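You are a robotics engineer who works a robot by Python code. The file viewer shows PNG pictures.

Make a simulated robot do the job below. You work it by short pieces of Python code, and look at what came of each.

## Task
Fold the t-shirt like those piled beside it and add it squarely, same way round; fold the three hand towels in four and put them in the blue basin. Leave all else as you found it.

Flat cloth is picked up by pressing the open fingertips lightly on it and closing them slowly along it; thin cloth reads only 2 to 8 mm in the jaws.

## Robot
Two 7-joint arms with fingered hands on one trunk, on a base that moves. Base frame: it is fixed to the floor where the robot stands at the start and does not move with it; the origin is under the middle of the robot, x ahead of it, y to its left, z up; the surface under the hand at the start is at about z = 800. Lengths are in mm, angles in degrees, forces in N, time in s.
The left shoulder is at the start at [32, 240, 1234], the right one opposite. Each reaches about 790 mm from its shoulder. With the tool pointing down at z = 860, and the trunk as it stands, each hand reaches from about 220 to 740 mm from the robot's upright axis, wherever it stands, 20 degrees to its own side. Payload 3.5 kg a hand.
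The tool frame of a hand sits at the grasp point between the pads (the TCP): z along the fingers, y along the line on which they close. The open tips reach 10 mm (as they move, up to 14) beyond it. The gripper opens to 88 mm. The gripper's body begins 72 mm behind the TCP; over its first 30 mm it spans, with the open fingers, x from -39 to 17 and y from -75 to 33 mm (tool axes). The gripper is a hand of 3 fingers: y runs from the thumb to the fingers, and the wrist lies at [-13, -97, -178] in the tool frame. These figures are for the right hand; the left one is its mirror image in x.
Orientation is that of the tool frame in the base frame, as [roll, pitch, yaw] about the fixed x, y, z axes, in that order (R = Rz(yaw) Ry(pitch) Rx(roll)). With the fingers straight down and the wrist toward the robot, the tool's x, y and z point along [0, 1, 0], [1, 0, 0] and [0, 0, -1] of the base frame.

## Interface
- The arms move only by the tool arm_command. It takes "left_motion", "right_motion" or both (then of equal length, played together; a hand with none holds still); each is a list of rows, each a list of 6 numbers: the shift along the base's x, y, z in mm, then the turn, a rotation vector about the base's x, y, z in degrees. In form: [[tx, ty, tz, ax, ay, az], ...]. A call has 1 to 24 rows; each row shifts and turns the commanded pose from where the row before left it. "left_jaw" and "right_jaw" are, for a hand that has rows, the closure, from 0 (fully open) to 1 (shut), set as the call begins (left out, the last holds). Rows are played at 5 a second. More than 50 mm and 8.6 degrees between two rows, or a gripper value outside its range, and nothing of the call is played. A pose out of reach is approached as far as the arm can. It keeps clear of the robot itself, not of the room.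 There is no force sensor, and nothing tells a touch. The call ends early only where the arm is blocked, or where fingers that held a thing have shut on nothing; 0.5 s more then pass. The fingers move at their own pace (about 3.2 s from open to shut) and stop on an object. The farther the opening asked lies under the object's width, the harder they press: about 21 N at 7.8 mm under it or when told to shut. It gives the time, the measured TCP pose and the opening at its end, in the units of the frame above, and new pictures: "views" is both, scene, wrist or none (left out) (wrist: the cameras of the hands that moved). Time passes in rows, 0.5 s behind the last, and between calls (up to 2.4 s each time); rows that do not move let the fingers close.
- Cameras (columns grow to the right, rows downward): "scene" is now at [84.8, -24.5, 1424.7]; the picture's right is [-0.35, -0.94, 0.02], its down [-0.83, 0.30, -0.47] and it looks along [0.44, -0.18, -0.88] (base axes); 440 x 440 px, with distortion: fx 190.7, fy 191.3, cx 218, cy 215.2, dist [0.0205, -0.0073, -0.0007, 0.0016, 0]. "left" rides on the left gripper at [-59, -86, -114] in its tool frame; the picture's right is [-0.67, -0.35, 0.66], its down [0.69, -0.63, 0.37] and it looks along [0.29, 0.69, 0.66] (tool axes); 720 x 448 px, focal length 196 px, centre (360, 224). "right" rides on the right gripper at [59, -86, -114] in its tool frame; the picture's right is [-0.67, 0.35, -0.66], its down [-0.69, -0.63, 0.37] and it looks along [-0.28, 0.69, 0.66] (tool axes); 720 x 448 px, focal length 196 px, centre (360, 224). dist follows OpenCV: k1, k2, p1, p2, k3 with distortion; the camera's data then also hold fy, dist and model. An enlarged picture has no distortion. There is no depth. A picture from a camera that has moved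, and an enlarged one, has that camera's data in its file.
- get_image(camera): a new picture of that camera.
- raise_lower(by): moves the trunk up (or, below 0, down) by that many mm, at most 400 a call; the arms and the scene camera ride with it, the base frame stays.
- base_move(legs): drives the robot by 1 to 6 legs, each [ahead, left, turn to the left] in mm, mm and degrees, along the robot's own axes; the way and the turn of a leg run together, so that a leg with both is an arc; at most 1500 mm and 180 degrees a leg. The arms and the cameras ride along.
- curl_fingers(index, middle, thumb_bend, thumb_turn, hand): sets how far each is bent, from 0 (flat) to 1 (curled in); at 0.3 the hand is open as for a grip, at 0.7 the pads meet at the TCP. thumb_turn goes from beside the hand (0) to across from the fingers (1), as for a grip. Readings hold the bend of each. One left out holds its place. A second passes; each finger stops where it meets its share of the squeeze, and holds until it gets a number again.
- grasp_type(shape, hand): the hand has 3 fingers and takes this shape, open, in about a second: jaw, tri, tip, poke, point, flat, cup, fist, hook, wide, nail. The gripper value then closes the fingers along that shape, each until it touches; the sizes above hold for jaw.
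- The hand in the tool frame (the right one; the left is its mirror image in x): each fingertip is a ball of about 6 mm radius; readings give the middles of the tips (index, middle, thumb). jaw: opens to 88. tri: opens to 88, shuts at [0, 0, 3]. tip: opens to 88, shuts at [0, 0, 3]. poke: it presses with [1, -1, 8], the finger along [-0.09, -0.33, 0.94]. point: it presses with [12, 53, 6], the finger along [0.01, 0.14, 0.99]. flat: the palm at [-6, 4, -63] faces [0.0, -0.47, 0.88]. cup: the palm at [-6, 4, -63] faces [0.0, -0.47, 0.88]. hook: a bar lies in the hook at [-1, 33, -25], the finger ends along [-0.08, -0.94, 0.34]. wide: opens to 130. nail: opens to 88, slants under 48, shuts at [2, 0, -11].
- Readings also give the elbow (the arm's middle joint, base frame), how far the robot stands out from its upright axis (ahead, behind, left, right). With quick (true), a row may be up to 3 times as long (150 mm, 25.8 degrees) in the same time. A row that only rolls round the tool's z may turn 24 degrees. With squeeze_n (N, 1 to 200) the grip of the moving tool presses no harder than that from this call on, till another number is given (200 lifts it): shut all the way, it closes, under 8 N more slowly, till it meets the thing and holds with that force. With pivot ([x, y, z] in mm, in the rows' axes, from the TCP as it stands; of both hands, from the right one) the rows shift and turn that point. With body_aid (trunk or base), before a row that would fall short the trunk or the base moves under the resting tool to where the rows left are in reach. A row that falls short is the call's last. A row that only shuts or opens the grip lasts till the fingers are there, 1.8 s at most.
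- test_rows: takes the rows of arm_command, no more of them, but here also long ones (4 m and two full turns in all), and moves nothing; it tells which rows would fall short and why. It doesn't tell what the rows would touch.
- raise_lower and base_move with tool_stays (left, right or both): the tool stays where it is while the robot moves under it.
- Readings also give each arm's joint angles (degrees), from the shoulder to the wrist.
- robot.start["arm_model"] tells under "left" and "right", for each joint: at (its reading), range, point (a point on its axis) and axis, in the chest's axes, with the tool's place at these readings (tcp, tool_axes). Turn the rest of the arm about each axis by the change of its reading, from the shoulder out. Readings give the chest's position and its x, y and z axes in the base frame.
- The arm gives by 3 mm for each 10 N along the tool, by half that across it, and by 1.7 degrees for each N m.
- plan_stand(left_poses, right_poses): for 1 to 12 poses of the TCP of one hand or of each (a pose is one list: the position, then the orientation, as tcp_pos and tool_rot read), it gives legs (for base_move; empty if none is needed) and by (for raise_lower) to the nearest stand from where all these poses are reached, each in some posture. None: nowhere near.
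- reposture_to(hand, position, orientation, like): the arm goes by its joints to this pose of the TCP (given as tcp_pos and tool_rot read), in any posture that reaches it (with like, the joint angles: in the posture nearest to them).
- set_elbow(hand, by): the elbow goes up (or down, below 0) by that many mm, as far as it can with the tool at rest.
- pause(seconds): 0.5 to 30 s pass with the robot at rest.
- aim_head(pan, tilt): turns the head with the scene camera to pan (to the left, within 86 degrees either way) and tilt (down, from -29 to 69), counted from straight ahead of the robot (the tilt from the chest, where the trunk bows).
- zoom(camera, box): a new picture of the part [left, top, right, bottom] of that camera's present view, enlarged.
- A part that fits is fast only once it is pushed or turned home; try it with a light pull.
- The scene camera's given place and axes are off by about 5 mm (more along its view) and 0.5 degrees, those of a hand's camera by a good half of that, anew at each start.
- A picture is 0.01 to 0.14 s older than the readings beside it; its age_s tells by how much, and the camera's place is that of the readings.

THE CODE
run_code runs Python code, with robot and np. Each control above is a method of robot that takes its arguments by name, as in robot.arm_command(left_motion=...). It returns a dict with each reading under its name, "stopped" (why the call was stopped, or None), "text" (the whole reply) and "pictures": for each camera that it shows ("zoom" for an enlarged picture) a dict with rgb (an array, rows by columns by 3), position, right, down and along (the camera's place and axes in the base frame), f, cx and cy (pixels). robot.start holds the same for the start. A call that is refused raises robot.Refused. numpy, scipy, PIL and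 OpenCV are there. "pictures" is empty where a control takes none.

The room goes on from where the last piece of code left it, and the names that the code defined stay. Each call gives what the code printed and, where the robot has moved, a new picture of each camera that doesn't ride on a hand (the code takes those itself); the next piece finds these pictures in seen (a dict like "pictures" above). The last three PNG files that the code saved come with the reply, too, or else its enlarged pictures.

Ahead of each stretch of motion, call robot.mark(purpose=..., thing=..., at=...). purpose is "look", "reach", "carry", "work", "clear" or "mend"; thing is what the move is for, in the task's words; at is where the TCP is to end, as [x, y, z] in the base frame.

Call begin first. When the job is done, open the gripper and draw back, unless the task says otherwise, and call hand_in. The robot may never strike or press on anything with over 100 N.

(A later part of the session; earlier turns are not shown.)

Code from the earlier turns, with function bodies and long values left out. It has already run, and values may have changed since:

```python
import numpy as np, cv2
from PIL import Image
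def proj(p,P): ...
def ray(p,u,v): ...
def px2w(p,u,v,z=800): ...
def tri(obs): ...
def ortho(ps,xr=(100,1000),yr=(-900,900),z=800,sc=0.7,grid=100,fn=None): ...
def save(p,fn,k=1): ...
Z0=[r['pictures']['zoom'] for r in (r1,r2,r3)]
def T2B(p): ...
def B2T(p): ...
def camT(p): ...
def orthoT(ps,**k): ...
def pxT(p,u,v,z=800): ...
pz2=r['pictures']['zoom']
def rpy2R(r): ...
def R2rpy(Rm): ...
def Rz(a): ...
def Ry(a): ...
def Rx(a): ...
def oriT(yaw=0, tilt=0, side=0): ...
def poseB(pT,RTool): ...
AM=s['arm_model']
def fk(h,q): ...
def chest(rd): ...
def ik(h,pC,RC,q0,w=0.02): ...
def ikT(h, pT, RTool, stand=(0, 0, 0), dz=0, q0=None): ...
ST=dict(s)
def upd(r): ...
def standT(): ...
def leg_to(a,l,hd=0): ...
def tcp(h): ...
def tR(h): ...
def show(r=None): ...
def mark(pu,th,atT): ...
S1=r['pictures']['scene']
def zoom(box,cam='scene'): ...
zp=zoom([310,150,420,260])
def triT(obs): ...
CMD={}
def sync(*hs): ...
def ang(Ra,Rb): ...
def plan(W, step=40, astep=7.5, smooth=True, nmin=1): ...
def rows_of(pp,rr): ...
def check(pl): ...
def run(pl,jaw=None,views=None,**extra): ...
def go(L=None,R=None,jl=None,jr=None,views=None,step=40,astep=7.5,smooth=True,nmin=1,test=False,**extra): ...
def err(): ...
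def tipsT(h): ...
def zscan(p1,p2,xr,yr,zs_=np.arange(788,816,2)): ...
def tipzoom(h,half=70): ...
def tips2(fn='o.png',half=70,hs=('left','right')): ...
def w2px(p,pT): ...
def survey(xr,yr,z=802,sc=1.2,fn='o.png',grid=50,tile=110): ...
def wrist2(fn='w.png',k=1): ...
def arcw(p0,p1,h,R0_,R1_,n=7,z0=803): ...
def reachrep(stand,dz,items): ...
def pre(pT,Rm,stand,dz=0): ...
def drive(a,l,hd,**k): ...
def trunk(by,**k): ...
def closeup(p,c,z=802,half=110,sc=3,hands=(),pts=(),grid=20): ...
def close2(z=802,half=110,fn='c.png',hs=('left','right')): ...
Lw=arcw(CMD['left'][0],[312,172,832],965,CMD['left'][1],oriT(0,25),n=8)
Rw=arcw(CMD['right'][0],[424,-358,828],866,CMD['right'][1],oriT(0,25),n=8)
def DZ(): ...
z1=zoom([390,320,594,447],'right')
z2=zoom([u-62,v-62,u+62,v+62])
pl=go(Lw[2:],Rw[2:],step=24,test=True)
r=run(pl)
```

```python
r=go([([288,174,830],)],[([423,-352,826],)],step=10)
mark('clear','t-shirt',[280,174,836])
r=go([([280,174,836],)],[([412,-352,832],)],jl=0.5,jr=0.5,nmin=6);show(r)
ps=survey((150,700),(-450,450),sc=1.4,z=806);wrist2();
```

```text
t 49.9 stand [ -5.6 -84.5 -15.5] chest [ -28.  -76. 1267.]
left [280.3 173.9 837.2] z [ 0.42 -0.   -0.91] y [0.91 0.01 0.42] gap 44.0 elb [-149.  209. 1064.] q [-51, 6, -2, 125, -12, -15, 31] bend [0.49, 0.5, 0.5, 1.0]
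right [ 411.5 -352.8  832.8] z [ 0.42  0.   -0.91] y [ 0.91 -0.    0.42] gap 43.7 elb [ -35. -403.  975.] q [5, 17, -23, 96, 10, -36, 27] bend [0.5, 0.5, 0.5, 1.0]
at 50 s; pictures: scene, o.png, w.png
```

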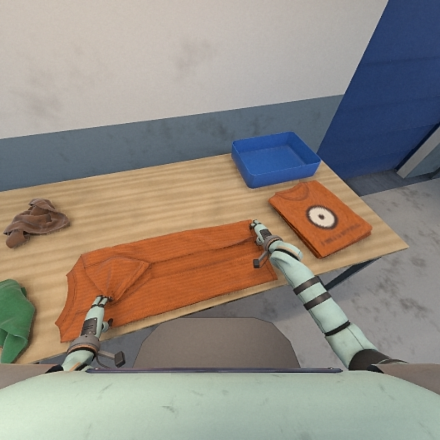

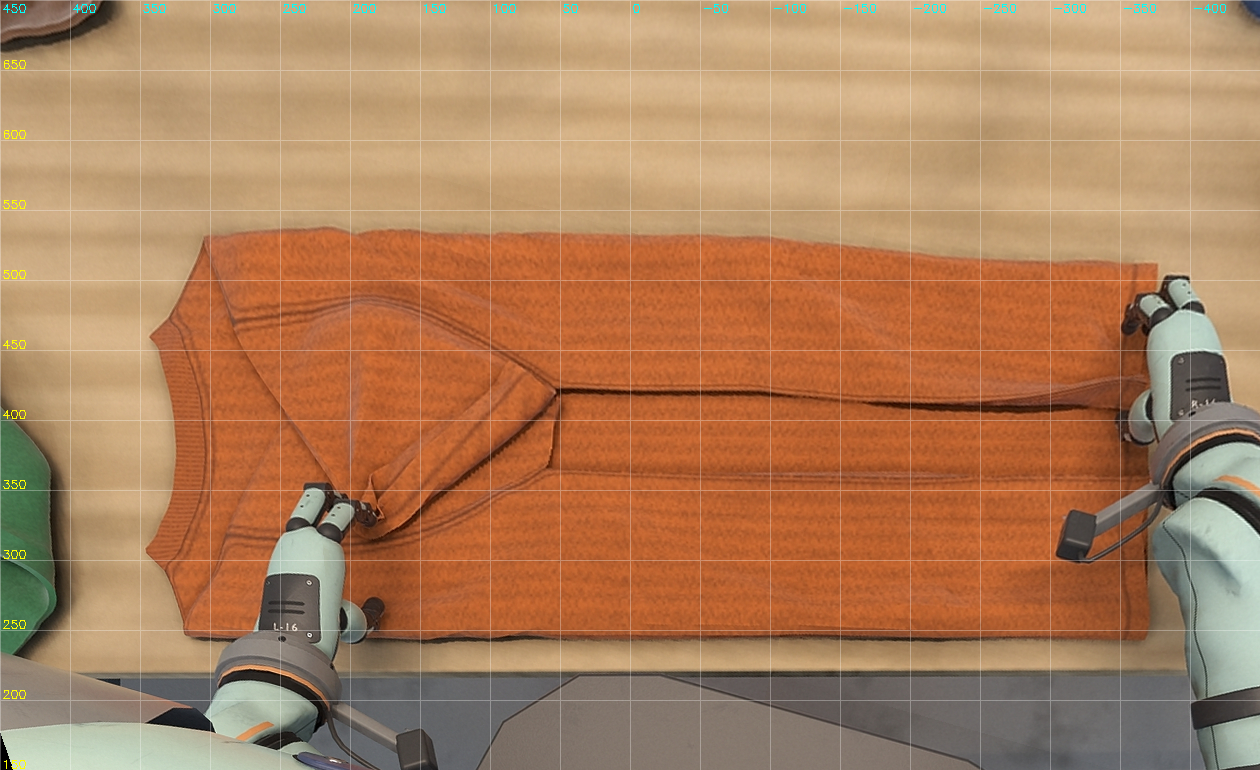

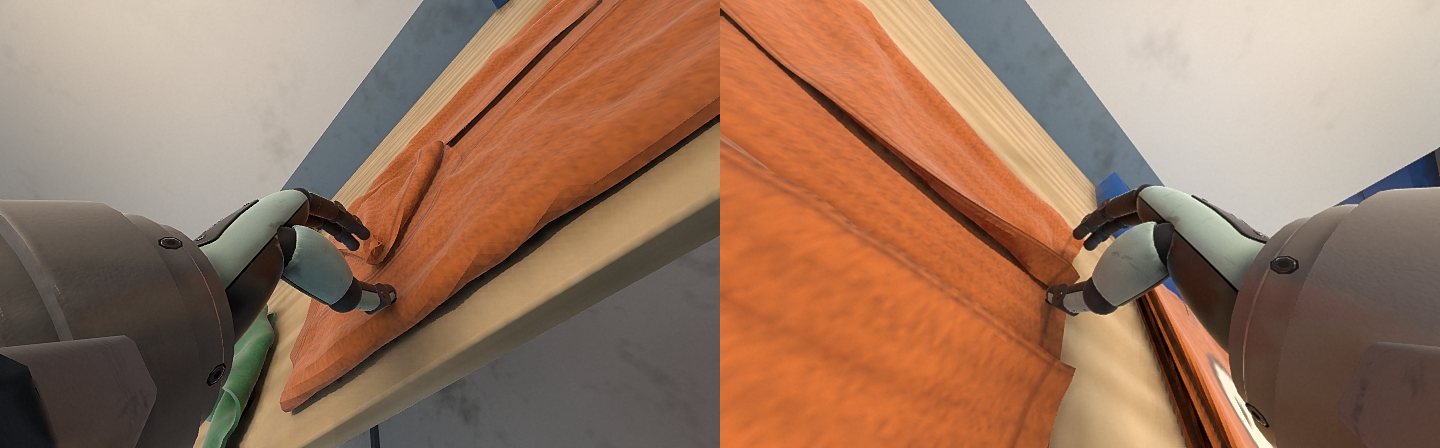

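```python
for nm,u,v in [('Lfoot',90,297),('Lfoot2',40,278),('Lleg',0,255),('Rfoot',329,297),('Rfoot2',345,288),('Rb',329,254)]:
    print(nm,pxT(S1,u,v,0).round(),pxT(S1,u,v,30).round())
import itertools
def score(h,p,Rm,stand,dz):
    q,e,er,pts=ikT(h,p,Rm,stand=stand,dz=dz)
    rg=np.array(AM[h]['range']);m=np.min(np.minimum(q-rg[:,0],rg[:,1]-q)-np.array([0,0,0,0,0,0,0]))
    m=min(m,q[3]-20)
    return (m if e<1 and er<0.5 else -e-5*er),q,pts
res=[]
for hd,a,off in itertools.product((-15,-30,-45),(-40,-100),(-100,0,100,200)):
    for yl,yr in [(-90,90),(-90,-90),(-60,60)]:
        sc=[]
        for dl,z in((-170,810),(0,930),(170,825)):
            st=(a,off,hd)
            sc+= [score('left',[495,dl,z],oriT(yl),st,0)[0],score('right',[262,dl,z],oriT(yr),st,0)[0]]
        res.append((round(min(sc)),hd,a,off,yl,yr,np.round(sc).astype(int).tolist()))
for x in sorted(res,reverse=True)[:14]: print(x)
```

```text
Lfoot [255. 829.   0.] [248. 810.  30.]
Lfoot2 [ 390. 1256.    0.] [ 380. 1228.   30.]
Lleg [ 574. 1680.    0.] [ 560. 1643.   30.]
Rfoot [ 259. -860.    0.] [ 252. -844.   30.]
Rfoot2 [ 321. -997.    0.] [ 313. -977.   30.]
Rb [ 587. -974.    0.] [ 573. -956.   30.]
(10, -30, -40, 100, -60, 60, [21, 18, 26, 12, 30, 10])
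(7, -15, -40, 0, -60, 60, [16, 23, 23, 18, 31, 7])
(4, -45, -40, 200, -60, 60, [18, 18, 30, 4, 29, 8])
(2, -30, -40, 0, -60, 60, [26, 18, 28, 10, 32, 2])
(2, -45, -40, 100, -60, 60, [31, 12, 29, 4, 28, 2])
(2, -45, -40, 100, -90, 90, [30, 9, 27, 2, 31, 2])
(-1, -30, -40, 100, -90, 90, [-1, 14, 25, 5, 30, 2])
(-2, -45, -100, 100, -60, 60, [35, 10, 36, 2, 35, -2])
(-5, -15, -40, 0, -90, 90, [-5, 15, 22, 7, 33, 2])
(-8, -30, -40, 0, -90, 90, [25, 10, 19, 2, 25, -8])
(-8, -45, -40, 200, -90, 90, [-8, 7, 29, 2, 30, 2])
(-11, -30, -100, 100, -60, 60, [-11, 18, 31, 8, 35, 2])
(-13, -15, -100, 0, -60, 60, [-13, 21, 27, 13, 37, 2])
(-20, -30, -100, 0, -60, 60, [29, 15, 33, 4, 39, -20])
at 50 s; pictures: none, as the robot has not moved
```

```python
def rr(stand,dz,items):
    print(stand,dz)
    for h,p,Rm in items:
        sc,q,pts=score(h,np.array(p,float),Rm,stand,dz)
        print('  ',h,np.round(p),'margin',round(sc),'q',q.round().astype(int),'elb',pts[3].round(),'wr',pts[5].round())
it=[('left',[485,-352,812],oriT(-50)),('right',[265,-345,812],oriT(50)),('left',[480,-240,910],oriT(-50)),('right',[270,-235,910],oriT(50)),('left',[480,-100,930],oriT(-50)),('right',[270,-100,930],oriT(50))]
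rr(standT(),DZ(),it);rr(standT(),0,it)
it2=[('left',[480,150,930],oriT(-50)),('right',[270,150,930],oriT(50)),('left',[490,300,835],oriT(-50,0,-20)),('right',[270,300,835],oriT(50,0,-20)),('left',[500,20,815],oriT(-70)),('right',[265,20,815],oriT(-70))]
rr((-20,200,-30),DZ(),it2);rr((-40,230,-40),DZ(),it2)
```

```text
[ -5.64058756 -84.45539516 -15.5       ] 30.59999999999991
   left [ 485 -352  812] margin -7 q [ 64 -18 -31  11  30 -34  15] elb [ 269.  -70. 1129.] wr [ 429. -265.  992.]
   right [ 265 -345  812] margin 23 q [  -4    0    5  108   70 -107  -34] elb [ -54. -323.  962.] wr [ 212. -427.  990.]
   left [ 480 -240  910] margin 17 q [ 33  -6 -18  82  34 -87  21] elb [ 231.   40. 1016.] wr [ 427. -158. 1088.]
   right [ 270 -235  910] margin 18 q [   0    4  -18  126   67 -115    0] elb [ -40. -334.  962.] wr [ 217. -317. 1088.]
   left [ 480 -100  930] margin 23 q [  21    0   -5  105   49 -105   13] elb [196. 100. 985.] wr [ 427.  -18. 1108.]
   right [ 270 -100  930] margin 21 q [  12    4  -45  123   51 -107   25] elb [  18. -336.  968.] wr [ 217. -182. 1108.]
[ -5.64058756 -84.45539516 -15.5       ] 0
   left [ 485 -352  812] margin 7 q [ 57 -16 -22  30  22 -50  19] elb [ 266.  -49. 1070.] wr [ 432. -269.  990.]
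   right [ 265 -345  812] margin 22 q [  -3   -1    6  113   73 -115  -28] elb [ -47. -319.  931.] wr [ 212. -427.  990.]
   left [ 480 -240  910] margin 16 q [ 35  -7 -17  86  36 -94  24] elb [236.  34. 991.] wr [ 427. -158. 1088.]
   right [ 270 -235  910] margin 14 q [   2    1  -16  130   72 -125    8] elb [ -24. -325.  932.] wr [ 217. -317. 1088.]
   left [ 480 -100  930] margin 22 q [  23   -1   -3  108   52 -113   18] elb [206.  90. 960.] wr [ 427.  -18. 1108.]
   right [ 270 -100  930] margin 18 q [  13    1  -44  126   56 -117   30] elb [  31. -322.  940.] wr [ 217. -182. 1108.]
(-20, 200, -30) 30.59999999999991
   left [480 150 930] margin 27 q [  15    4    4  112   48 -106   19] elb [211. 367. 975.] wr [ 427.  232. 1108.]
   right [270 150 930] margin 19 q [  16   -4  -43  112   58 -109   11] elb [-22. -21. 976.] wr [ 217.   68. 1108.]
   left [490 300 835] margin 26 q [  12    3   39   93   75 -113   -8] elb [199. 391. 971.] wr [483. 421. 998.]
   right [270 300 835] margin 12 q [ 32 -11 -85  85  19 -76  37] elb [  45.   -1. 1006.] wr [ 170.  257. 1006.]
   left [500  20 815] margin 25 q [ 31   2  -4  67  44 -71 -13] elb [ 263.  304. 1008.] wr [479. 115. 993.]
   right [265  20 815] margin 16 q [   8   -7  -47   92    3 -121  125] elb [-50.  11. 971.] wr [220. 107. 993.]
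(-40, 230, -40) 30.59999999999991
   left [480 150 930] margin 29 q [  12    6   11  114   48 -106   21] elb [218. 376. 973.] wr [ 427.  232. 1108.]
   right [270 150 930] margin 12 q [  20  -11  -40  101   62 -110    0] elb [-42.  32. 990.] wr [ 217.   68. 1108.]
   left [490 300 835] margin 27 q [   8    4   46   95   76 -111   -6] elb [198. 402. 968.] wr [483. 421. 998.]
   right [270 300 835] margin 10 q [ 32 -13 -83  81  23 -69  23] elb [  -5.   29. 1010.] wr [ 170.  257. 1006.]
   left [500  20 815] margin 30 q [ 28   7   2  70  44 -71 -10] elb [ 270.  313. 1004.] wr [479. 115. 993.]
   right [265  20 815] margin 13 q [  17  -10  -48   82    5 -114  119] elb [-58.  36. 984.] wr [220. 107. 993.]
at 50 s; pictures: none, as the robot has not moved
```

```python
NS=(-25,-110,-27)
rr(NS,DZ(),it[:4]);rr((-25,200,-27),DZ(),it2)
Lw=[([330,165,862],oriT(0,8)),([385,150,850],oriT(0,-8)),([383,147,830],oriT(0,-12)),([292,88,830],oriT(0,-12)),([290,70,870],oriT(0,-8))]
Rw=[([420,-345,850],oriT(0,8)),([428,-335,840],oriT(0,-8)),([424,-332,825],oriT(0,-12)),([360,-332,825],oriT(0,-12)),([345,-335,865],oriT(0,-8))]
pl=go(Lw,Rw,step=[35,35,15,18,30],test=True)
```

```text
(-25, -110, -27) 30.59999999999991
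   left [ 485 -352  812] margin 20 q [ 40  -3 -18  53  22 -58  21] elb [ 262.  -43. 1036.] wr [ 432. -270.  990.]
   right [ 265 -345  812] margin 23 q [   7    0   -9   97   65 -102  -33] elb [ -63. -349.  966.] wr [ 212. -427.  990.]
   left [ 480 -240  910] margin 25 q [ 24   2  -8  96  38 -94  22] elb [228.  27. 993.] wr [ 427. -158. 1088.]
   right [ 270 -235  910] margin 22 q [  11   -1  -28  114   64 -112   -1] elb [ -43. -341.  969.] wr [ 217. -317. 1088.]
(-25, 200, -27) 30.59999999999991
   left [480 150 930] margin 26 q [  18    3    2  108   48 -105   18] elb [208. 367. 980.] wr [ 427.  232. 1108.]
   right [270 150 930] margin 20 q [  15   -3  -41  113   58 -109   12] elb [-20. -26. 975.] wr [ 217.   68. 1108.]
   left [490 300 835] margin 27 q [  14    4   36   89   74 -111   -8] elb [198. 395. 975.] wr [483. 421. 998.]
   right [270 300 835] margin 14 q [ 32  -9 -83  85  19 -77  38] elb [  50.   -4. 1005.] wr [ 170.  257. 1006.]
   left [500  20 815] margin 23 q [ 35   0  -5  61  44 -69 -16] elb [ 261.  301. 1020.] wr [479. 115. 993.]
   right [265  20 815] margin 16 q [   7   -7  -45   93    3 -122  126] elb [-49.   8. 970.] wr [220. 107. 993.]
every row is in reach
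left fingertips at the last pose, as now bent (base frame): [[319.0, -55.0, 863.0], [325.0, -41.0, 863.0], [269.0, -29.0, 873.0]]
right fingertips at the last pose, as now bent (base frame): [[227.0, -443.0, 858.0], [222.0, -456.0, 858.0], [173.0, -427.0, 867.0]]
at 50 s; pictures: scene
```

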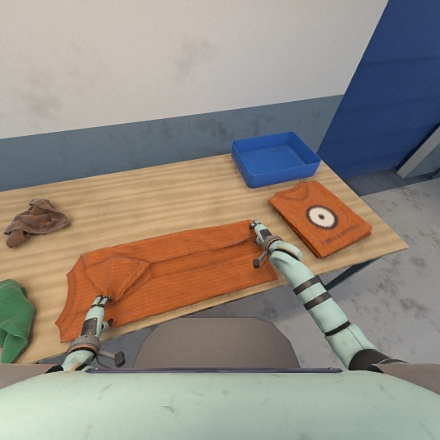

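```python
mark('work','t-shirt',[290,70,870])
r=run(pl);show(r)
ps=survey((150,700),(-450,450),sc=1.4,z=806);wrist2();
```

```text
t 53.3 stand [ -5.6 -84.5 -15.5] chest [ -27.  -76. 1267.]
left [290.9  70.5 871.4] z [-0.14 -0.   -0.99] y [ 0.99  0.01 -0.14] gap 44.0 elb [-17. 231. 990.] q [-24, 14, -17, 138, 23, -103, 63] bend [0.49, 0.5, 0.5, 1.0]
right [ 345.  -336.5  865.4] z [-0.14  0.   -0.99] y [ 0.99  0.   -0.14] gap 43.7 elb [   2. -408.  981.] q [11, 16, -21, 109, 43, -98, 43] bend [0.5, 0.5, 0.5, 1.0]
at 53 s; pictures: scene, o.png, w.png
```

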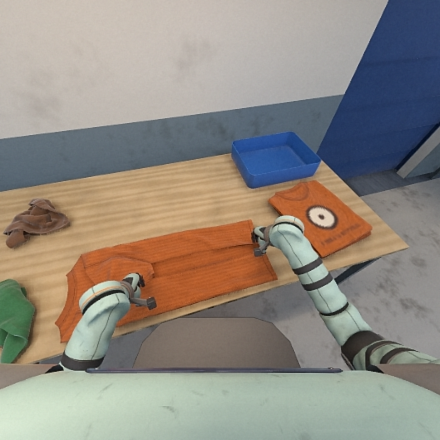

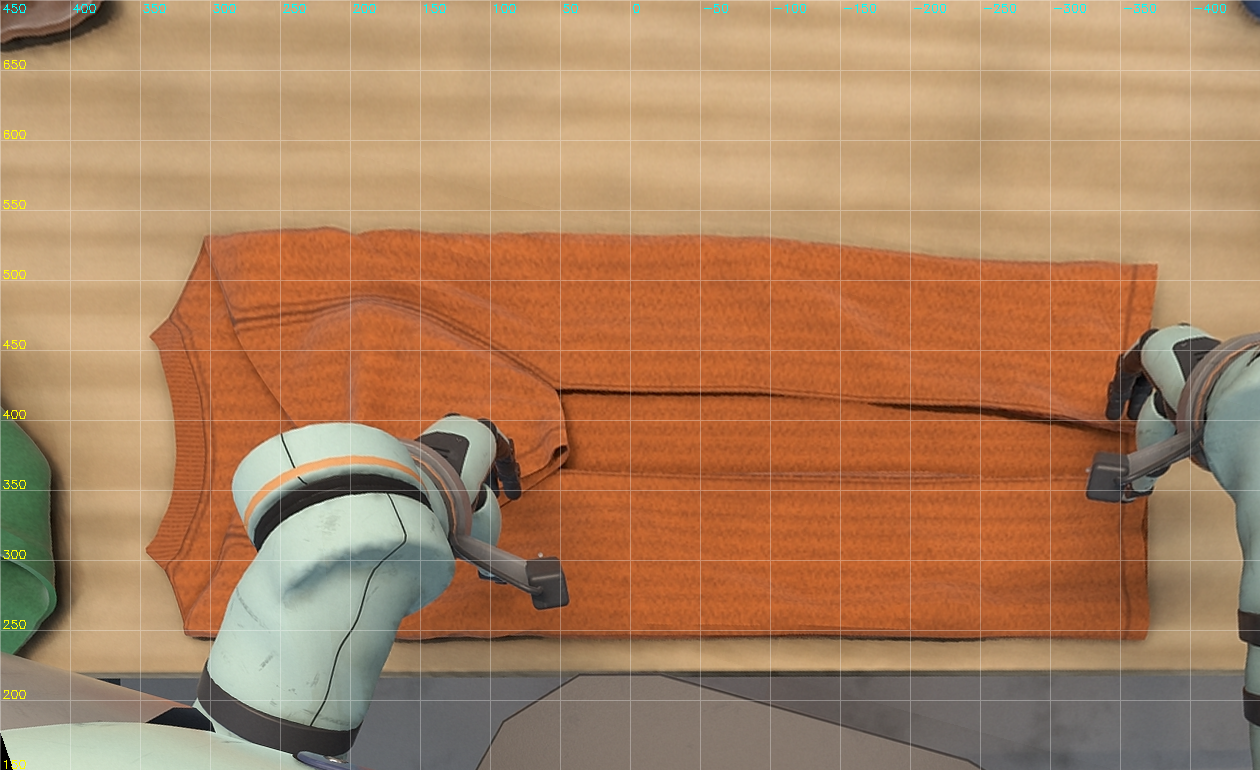

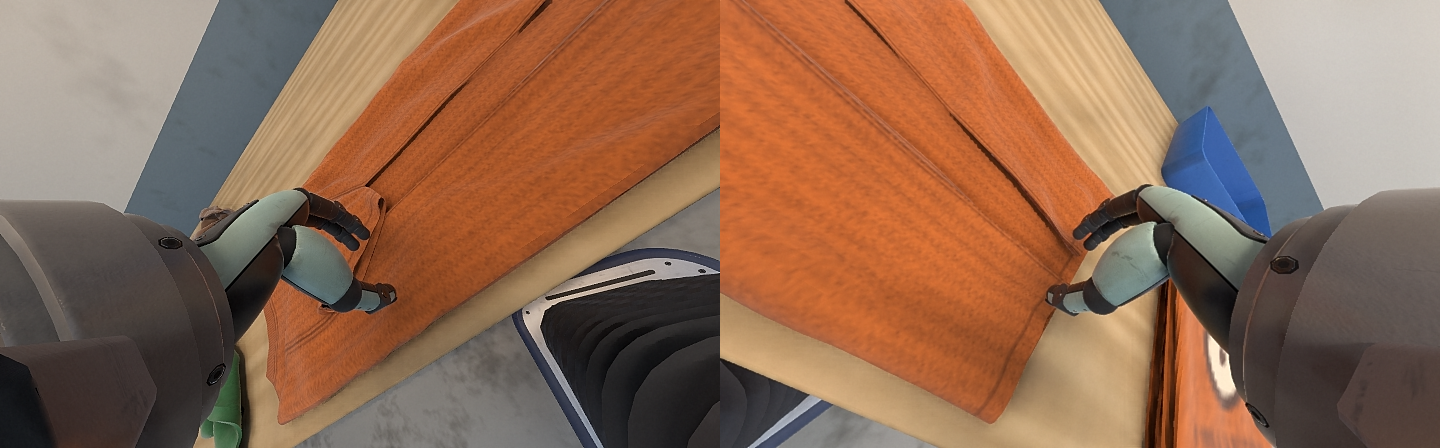

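```python
mark('reach','t-shirt',[476,-347,812])
pL=pre([476,-345,858],oriT(-50),NS);pR=pre([265,-343,858],oriT(50),NS)
Lw=[([400,-40,900],oriT(-18,0)),pL];Rw=[([335,-305,880],oriT(28,0)),pR]
pl=go(Lw,Rw,step=48,astep=8.3,test=True)
r=run(pl,jaw={'left':0.45,'right':0.45});r=drive(*NS);show(r)
G=close2(z=805)
```

```text
every row is in reach
left fingertips at the last pose, as now bent (base frame): [[428.0, -420.0, 855.0], [441.0, -412.0, 855.0], [404.0, -368.0, 857.0]]
right fingertips at the last pose, as now bent (base frame): [[228.0, -334.0, 855.0], [237.0, -344.0, 855.0], [188.0, -374.0, 856.0]]
t 57.2 stand [ -30.2 -111.5  -26.8] chest [ -45. -100. 1267.]
left [ 477.4 -344.3  858.8] z [-0. -0. -1.] y [ 0.65 -0.76  0.  ] gap 47.4 elb [ 301.   -1. 1053.] q [43, 10, -38, 66, 38, -66, 40] bend [0.47, 0.48, 0.5, 1.0]
right [ 265.3 -343.7  858.2] z [ 0. -0. -1.] y [ 0.64  0.77 -0.  ] gap 47.0 elb [ -67. -486. 1009.] q [19, 27, -34, 104, 78, -83, -13] bend [0.48, 0.48, 0.5, 1.0]
Traceback (most recent call last):
  File "code35", line 7, in <module>
    G=close2(z=805)
  File "code22", line 13, in close2
    Image.fromarray(np.hstack([closeup(G[h],tcp(h),z=z,half=half,sc=330/half,hands=[h]) for h in hs])).save(fn);return G
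                    ~~~~~~~~~^^^^^^^^^^^^^^^^^^^^^^^^^^^^^^^^^^^^^^^^^^^^^^^^^^^^^^^^^^^^^^^^^^^^^^^^
ValueError: all the input array dimensions except for the concatenation axis must match exactly, but along dimension 0, the array at index 0 has size 659 and the array at index 1 has size 660
at 57 s; pictures: scene
```

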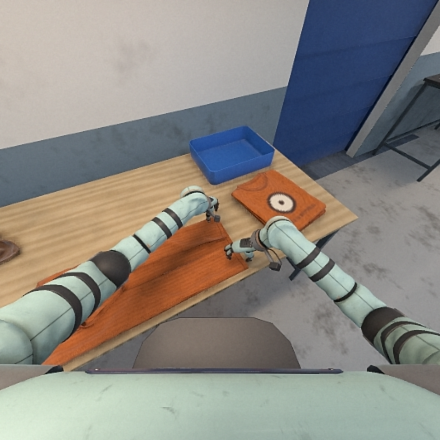

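```python
def close2(z=802,half=110,fn='c.png',hs=('left','right')):
    G={h:robot.get_image(camera=h)['pictures'][h] for h in hs}
    Image.fromarray(np.hstack([cv2.resize(closeup(G[h],tcp(h).round(),z=z,half=half,sc=330/half,hands=[h]),(660,660)) for h in hs])).save(fn);return G
G=close2(z=805)
```

```text
at 57 s; pictures: c.png
```

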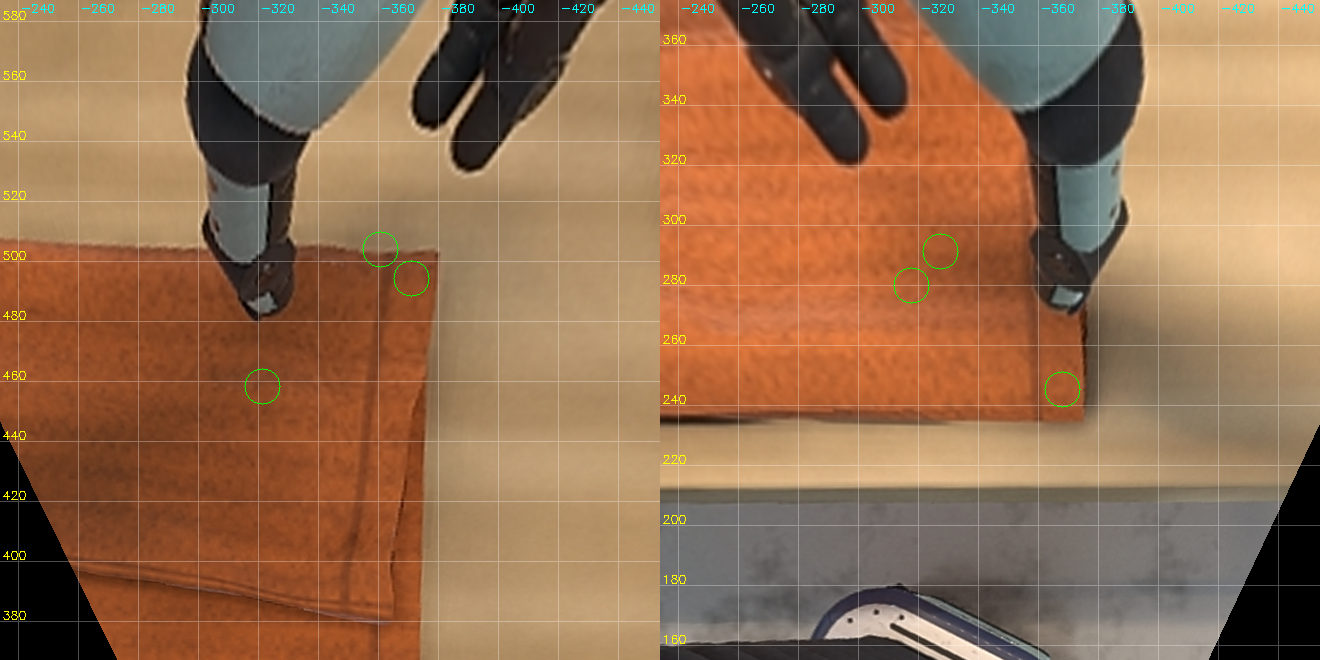

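```python
def shut(inner,dzs=0,**k):
    # inner: hand -> +1 if the fingers are the inner (still) side, -1 if the thumb, 0 for symmetric
    W={};n=1
    for h,sg in inner.items():
        g=ST[h+'_finger_gap'];p,Rm=CMD[h];d=Rm[:,1].copy();d[2]=0
        W[h]=[(p+sg*d*(g-2)/2+[0,0,dzs],)];n=max(n,int(round(g/27.5*5)))
    return go(W.get('left'),W.get('right'),jl=1 if 'left' in W else None,jr=1 if 'right' in W else None,nmin=n,**k)
r=go([([470,-344,826],),([470,-344,809.5],)],[([262,-343,826],),([262,-343,809.5],)],step=[20,8]);err()
r=shut({'left':-1,'right':1});err();show(r)
tips2('t.png')
```

```text
left meas-cmd [0.3 0.2 3.2] ang 0.2 gap 47.4 tips [[-5.1, 30.0, 2.5], [9.3, 29.8, 2.9], [0.1, -31.0, 1.5]]
right meas-cmd [0.5 1.4 2.6] ang 0.4 gap 46.6 tips [[5.5, 29.5, 3.3], [-9.7, 29.5, 3.3], [0.0, -31.6, 2.2]]
left meas-cmd [ 0.4 -0.8  4.3] ang 0.4 gap 0.0 tips [[-5.7, 5.2, 3.4], [9.4, 4.2, 5.1], [0.1, -11.3, 4.0]]
right meas-cmd [0.6 1.5 3.4] ang 0.3 gap 0.0 tips [[5.9, 4.3, 4.2], [-10.0, 6.8, 3.3], [-0.5, -11.2, 4.7]]
t 60.8 stand [ -30.2 -111.5  -26.8] chest [ -46.  -99. 1267.]
left [ 455.6 -327.6  813.8] z [ 0.   -0.01 -1.  ] y [ 0.65 -0.76  0.01] gap 0.0 elb [ 282.   13. 1033.] q [38, 10, -40, 66, 32, -60, 40] bend [0.67, 0.7, 0.7, 1.0]
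right [ 276.8 -324.3  812.9] z [ 0.01 -0.   -1.  ] y [0.64 0.77 0.  ] gap 0.0 elb [ -58. -462.  998.] q [18, 22, -36, 94, 72, -76, -20] bend [0.69, 0.7, 0.69, 1.0]
at 61 s; pictures: scene, t.png
```

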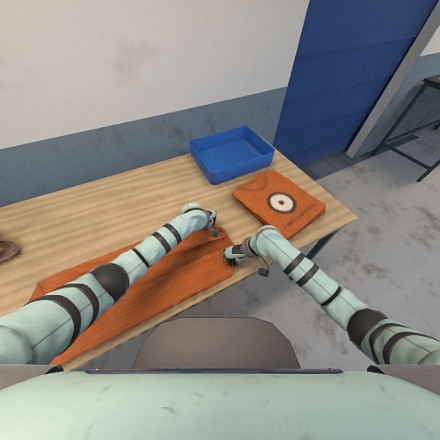

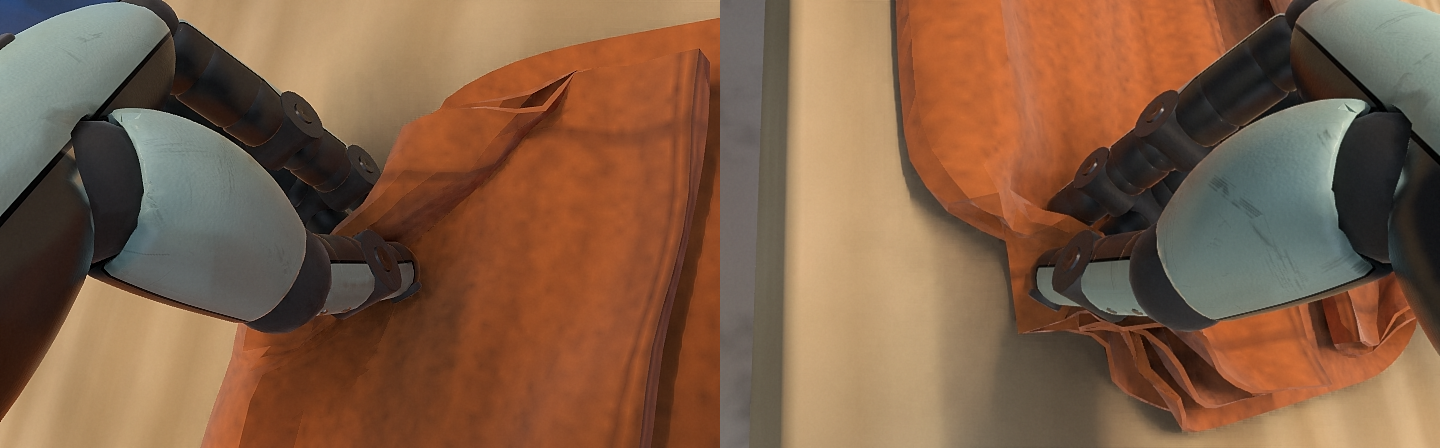

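```python
mark('work','t-shirt',[460,280,835])
Lw=[([456,-318,835],),([458,-270,885],),([460,-190,915],)];Rw=[([276,-315,835],),([275,-267,885],),([274,-187,915],)]
pl=go(Lw,Rw,step=[12,22,25],test=True);r=run(pl);err()
ps=survey((150,700),(-450,450),sc=1.4,z=806);wrist2();
```

```text
every row is in reach
left fingertips at the last pose, as now bent (base frame): [[357.0, -348.0, 911.0], [368.0, -344.0, 910.0], [357.0, -333.0, 912.0]]
right fingertips at the last pose, as now bent (base frame): [[188.0, -266.0, 911.0], [195.0, -279.0, 911.0], [178.0, -278.0, 911.0]]
left meas-cmd [-0.2  2.3  0.6] ang 0.1 gap 0.0 tips [[-5.5, 3.8, 4.1], [9.4, 4.2, 5.1], [-0.1, -10.2, 3.6]]
right meas-cmd [ 0.3  1.1 -0.3] ang 0.0 gap 0.0 tips [[5.1, 3.7, 4.6], [-9.2, 2.8, 3.7], [0.6, -10.5, 2.9]]
at 64 s; pictures: scene, o.png, w.png
```

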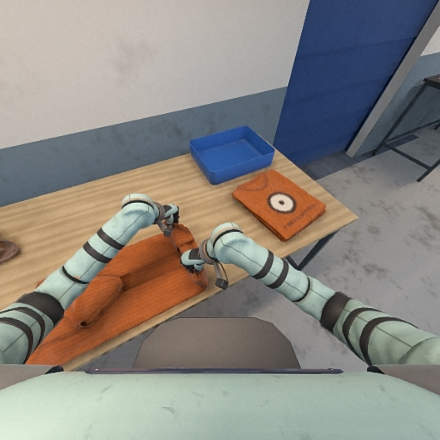

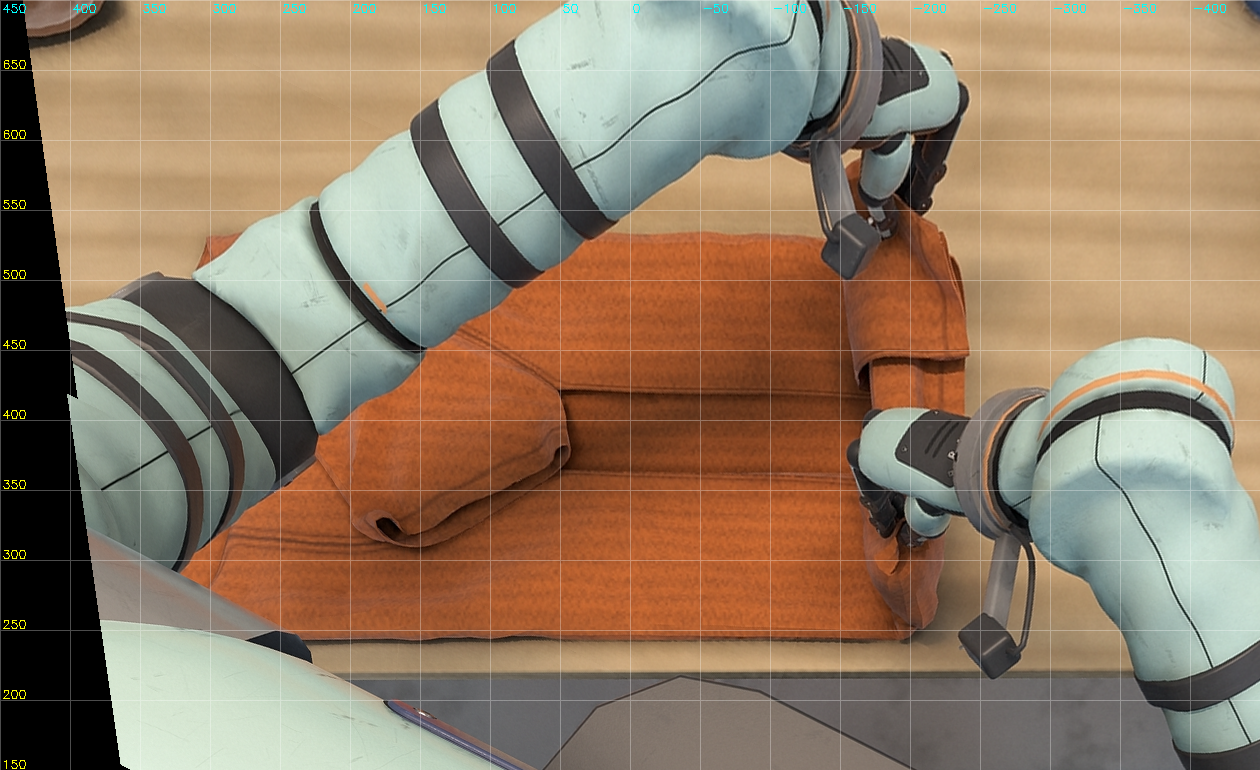

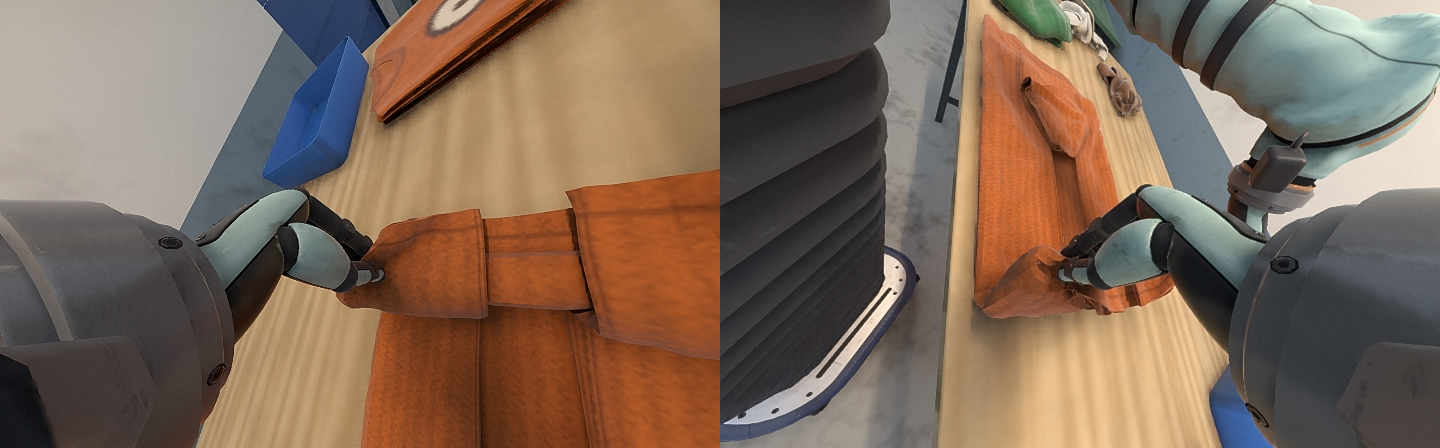

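```python
p=robot.get_image(camera='scene')['pictures']['scene'];u,v=w2px(p,[380,130,815]);zc=zoom([u-42,v-42,u+42,v+42]);save(zc,'p.png',2)
z1=zoom([260,60,420,160],'right');save(z1,'p2.png',1.6)
```

```text
at 64 s; pictures: p.png, p2.png
```

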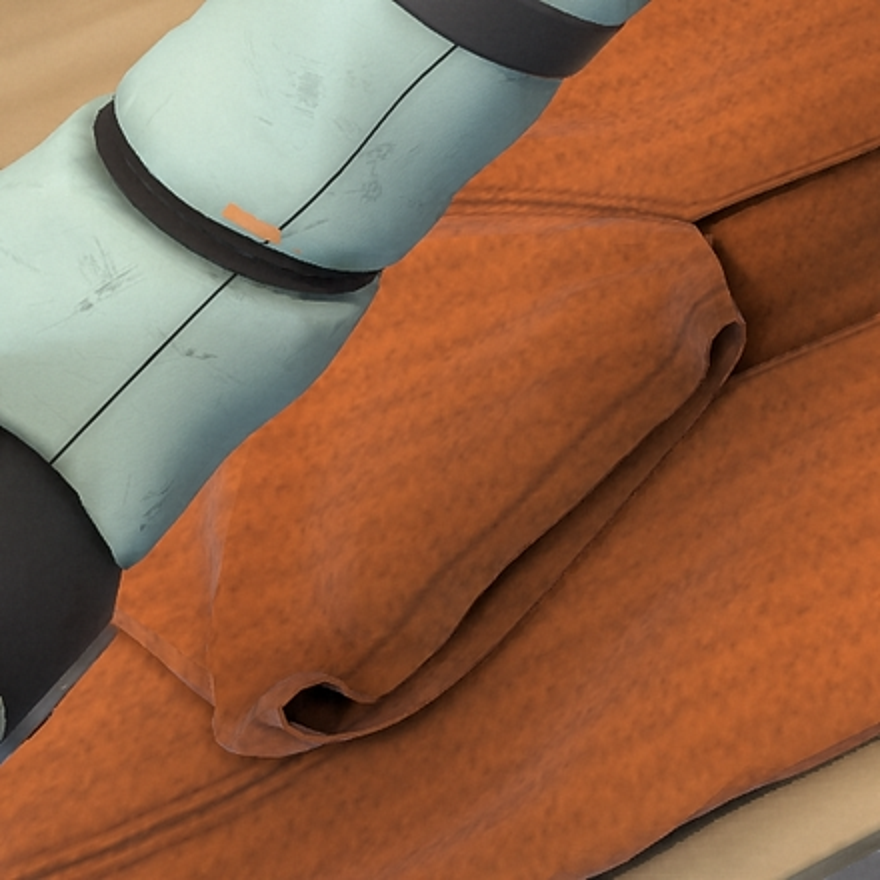

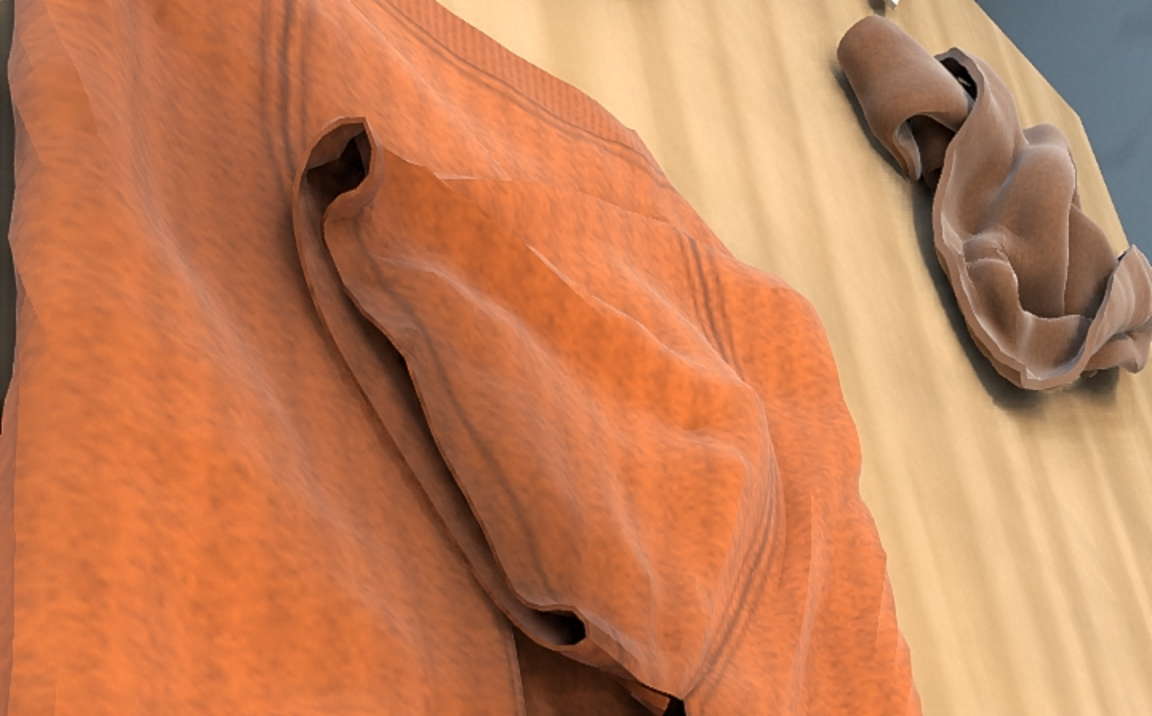

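```python
pl=go([([462,-125,985],)],[([276,-122,985],)],step=25,test=True);r=run(pl)
c=standT();r=drive(c[0],c[1]+290,c[2]);show(r)
Lw=[([466,215,925],oriT(-50,0,-10)),([468,255,850],oriT(-50,0,-20)),([468,260,838],)];Rw=[([282,215,925],oriT(50,0,-10)),([284,255,850],oriT(50,0,-20)),([284,260,838],)]
pl=go(Lw,Rw,step=[25,22,12],test=True)
ps=survey((150,700),(-250,450),sc=1.4,z=806);wrist2();
```

```text
every row is in reach
left fingertips at the last pose, as now bent (base frame): [[381.0, -288.0, 981.0], [395.0, -283.0, 980.0], [382.0, -273.0, 982.0]]
right fingertips at the last pose, as now bent (base frame): [[214.0, -206.0, 981.0], [220.0, -219.0, 982.0], [205.0, -217.0, 981.0]]
t 68.2 stand [-25.9 183.9 -26.7] chest [ -43.  192. 1267.]
left [463.3 169.1 984.7] z [-0. -0. -1.] y [ 0.65 -0.76  0.  ] gap 0.0 elb [ 298.  495. 1061.] q [22, 42, -20, 119, 68, -95, 48] bend [0.68, 0.7, 0.7, 1.0]
right [277.  170.6 984.8] z [ 0. -0. -1.] y [ 0.64  0.77 -0.  ] gap 0.0 elb [  91. -147. 1062.] q [47, 11, -60, 114, 68, -94, 42] bend [0.69, 0.71, 0.7, 1.0]
every row is in reach
left fingertips at the last pose, as now bent (base frame): [[523.0, 66.0, 836.0], [537.0, 70.0, 830.0], [525.0, 81.0, 835.0]]
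right fingertips at the last pose, as now bent (base frame): [[359.0, 143.0, 833.0], [365.0, 132.0, 839.0], [350.0, 133.0, 835.0]]
at 69 s; pictures: scene, o.png, w.png
```

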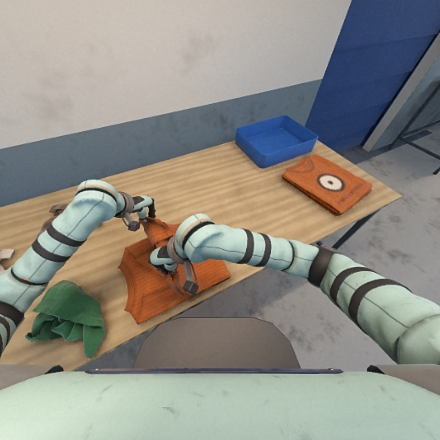

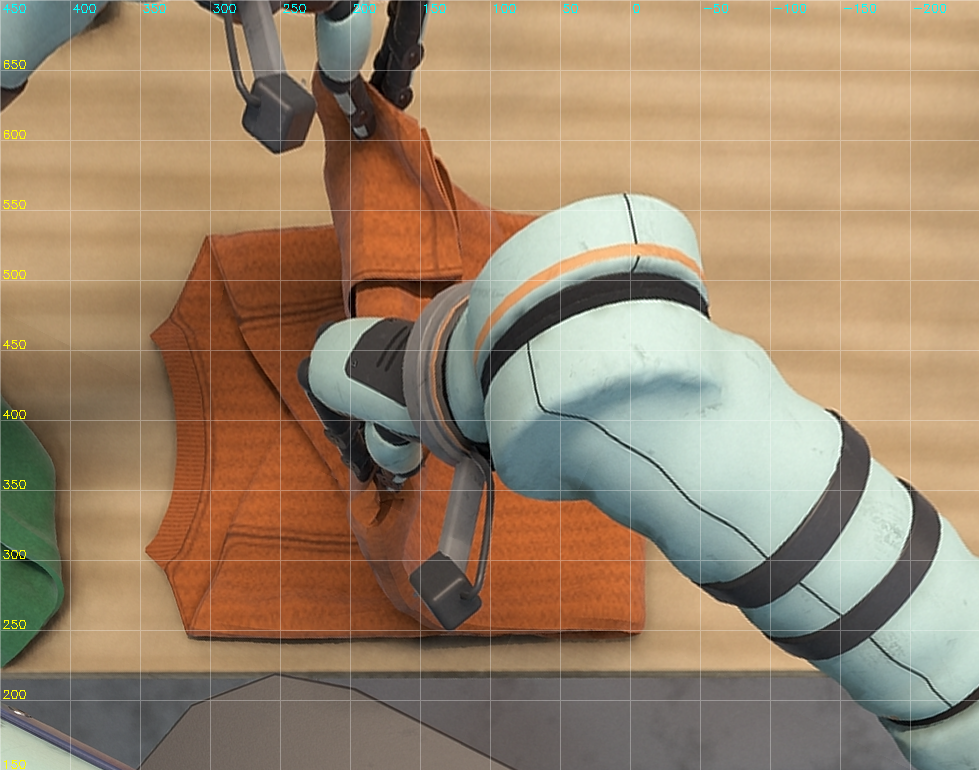

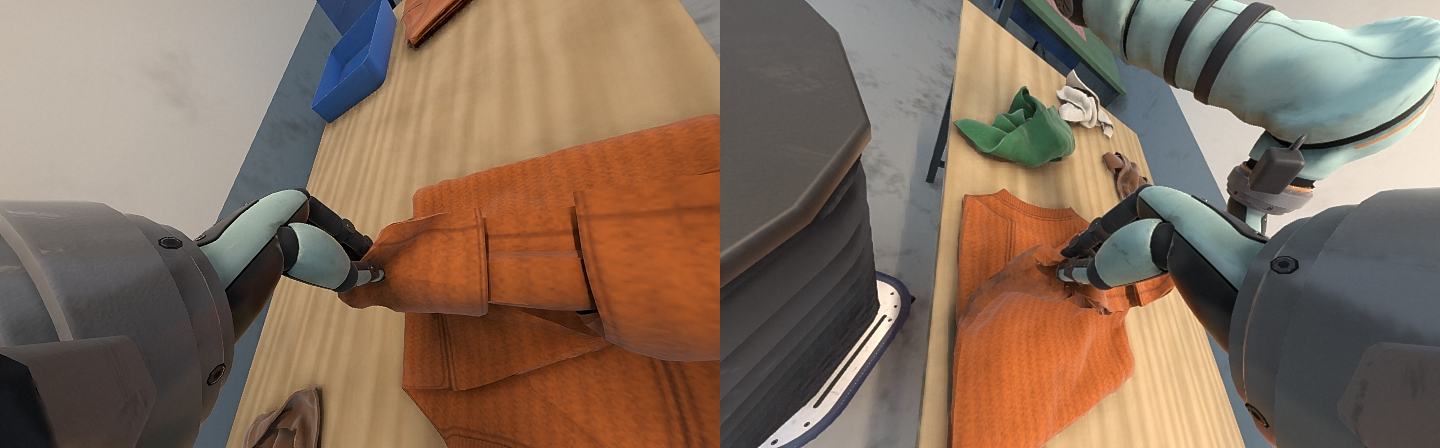

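```python
r=run(pl);show(r);err()
ps=survey((150,700),(-250,450),sc=1.4,z=810);wrist2();
```

```text
t 71.4 stand [-25.9 183.9 -26.7] chest [ -43.  191. 1267.]
left [467.4 257.8 837.9] z [-0.26 -0.22 -0.94] y [ 0.64 -0.77 -0.  ] gap 0.0 elb [ 224.  537. 1034.] q [4, 40, -10, 93, 86, -66, 3] bend [0.68, 0.7, 0.7, 1.0]
right [283.7 259.3 838.1] z [ 0.27 -0.22 -0.94] y [0.64 0.77 0.  ] gap 0.0 elb [  94.  -56. 1042.] q [45, -6, -89, 86, 26, -74, 49] bend [0.69, 0.71, 0.7, 1.0]
left meas-cmd [-0.6 -2.2 -0.1] ang 0.2 gap 0.0 tips [[-6.3, 3.2, 4.4], [9.4, 4.2, 5.1], [-0.1, -10.2, 3.6]]
right meas-cmd [-0.3 -0.7  0.1] ang 0.2 gap 0.0 tips [[5.1, 3.7, 4.6], [-9.2, 2.8, 3.7], [0.6, -10.5, 2.9]]
at 72 s; pictures: scene, o.png, w.png
```

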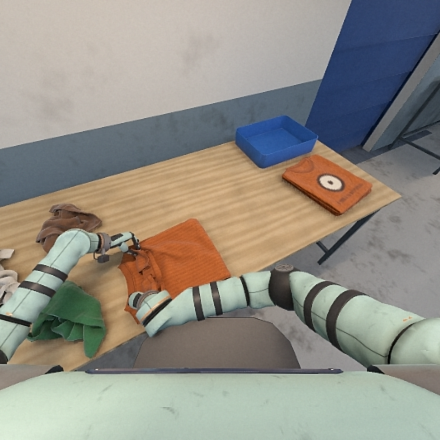

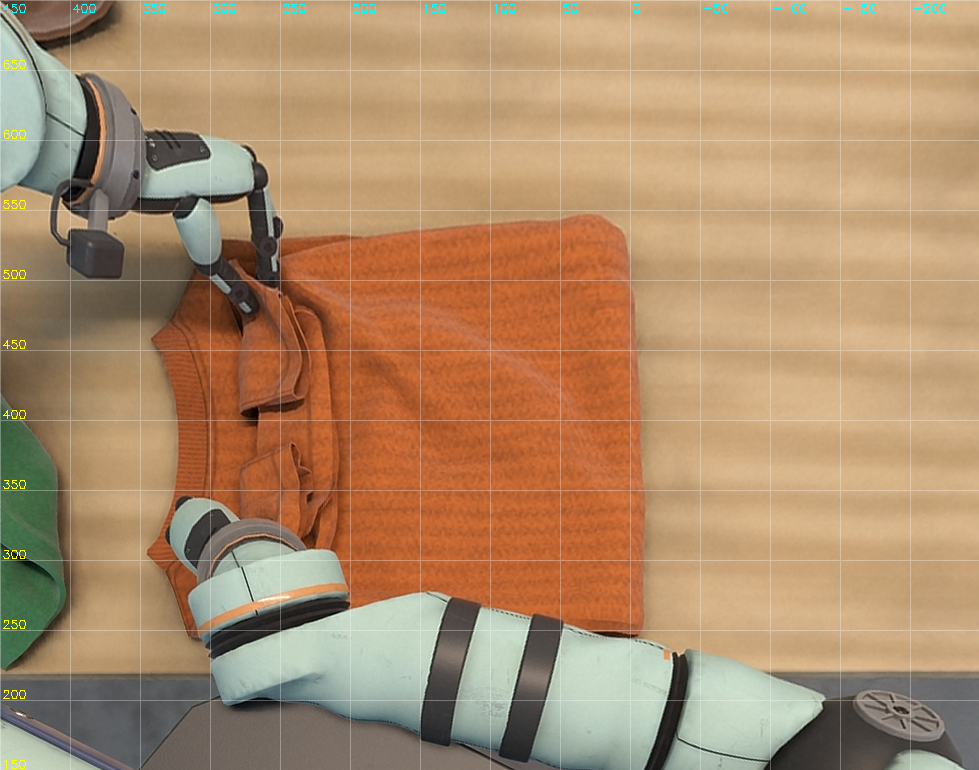

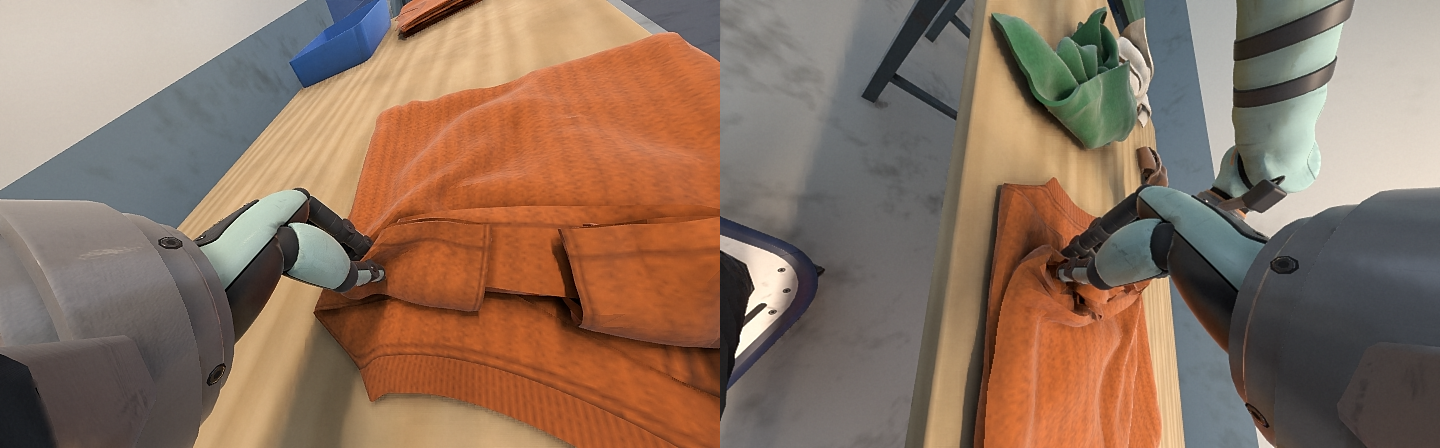

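```python
mark('clear','t-shirt',[480,330,890])
r=go([([470,256,838],)],[([282,256,838],)],jl=0.3,jr=0.3,nmin=8)
Lw=[([465,330,834],oriT(-50,0,-12)),([470,345,880],oriT(-55,0,-5))];Rw=[([290,330,834],oriT(50,0,-12)),([285,335,885],oriT(45,0,-5))]
pl=go(Lw,Rw,step=[18,25],test=True);r=run(pl);show(r)
ps=survey((150,700),(-250,450),sc=1.4,z=810);wrist2();
```

```text
right hand would fall short: row 3, 4, 5 (row 3: the arm would meet the robot's body; short by 16.0 mm and 2.0 degrees; the last pose is in reach with the trunk moved by -50.0 mm; with body_aid the robot looks for a place from which the rows are in reach)
left fingertips at the last pose, as now bent (base frame): [[566.0, 113.0, 878.0], [579.0, 116.0, 876.0], [553.0, 187.0, 877.0]]
right fingertips at the last pose, as now bent (base frame): [[418.0, 227.0, 881.0], [424.0, 215.0, 883.0], [351.0, 192.0, 883.0]]
OFF left [ -4.8 -36.7 -45.4] t: 75.8
left_tcp_pos: [545.2, 119.2, 834.6]
left_tool_rot: [-180.0, 15.0, 18.8]
left_finger_gap: 61.4
left_shape: jaw
left_bend: [0.42, 0.42, 0.42, 0.99]
left_fingertips: [[-5.0, 36.7, 2.5], [8.9, 37.4, 2.7], [0.4, -38.5, 3.2]]
left_joint angles: [-1.8, 44.0, -6.6, 95.9, 86.0, -63.6, -1.9]
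left_elbo
OFF right [  2.7 -36.2 -49.9] t: 75.8
left_tcp_pos: [545.2, 119.2, 834.6]
left_tool_rot: [-180.0, 15.0, 18.8]
left_finger_gap: 61.4
left_shape: jaw
left_bend: [0.42, 0.42, 0.42, 0.99]
left_fingertips: [[-5.0, 36.7, 2.5], [8.9, 37.4, 2.7], [0.4, -38.5, 3.2]]
left_joint angles: [-1.8, 44.0, -6.6, 95.9, 86.0, -63.6, -1.9]
left_elbo
t 75.8 stand [-25.9 183.9 -26.7] chest [ -43.  191. 1267.]
left [465.2 308.3 834.6] z [-0.2  -0.17 -0.97] y [ 0.64 -0.77 -0.  ] gap 61.4 elb [ 203.  566. 1045.] q [-2, 44, -7, 96, 86, -64, -2] bend [0.42, 0.42, 0.42, 0.99]
right [287.7 298.8 835.1] z [ 0.22 -0.18 -0.96] y [0.64 0.77 0.  ] gap 61.4 elb [ 105.  -21. 1053.] q [47, -13, -90, 77, 29, -70, 50] bend [0.42, 0.42, 0.43, 0.99]
at 76 s; pictures: scene, o.png, w.png
```

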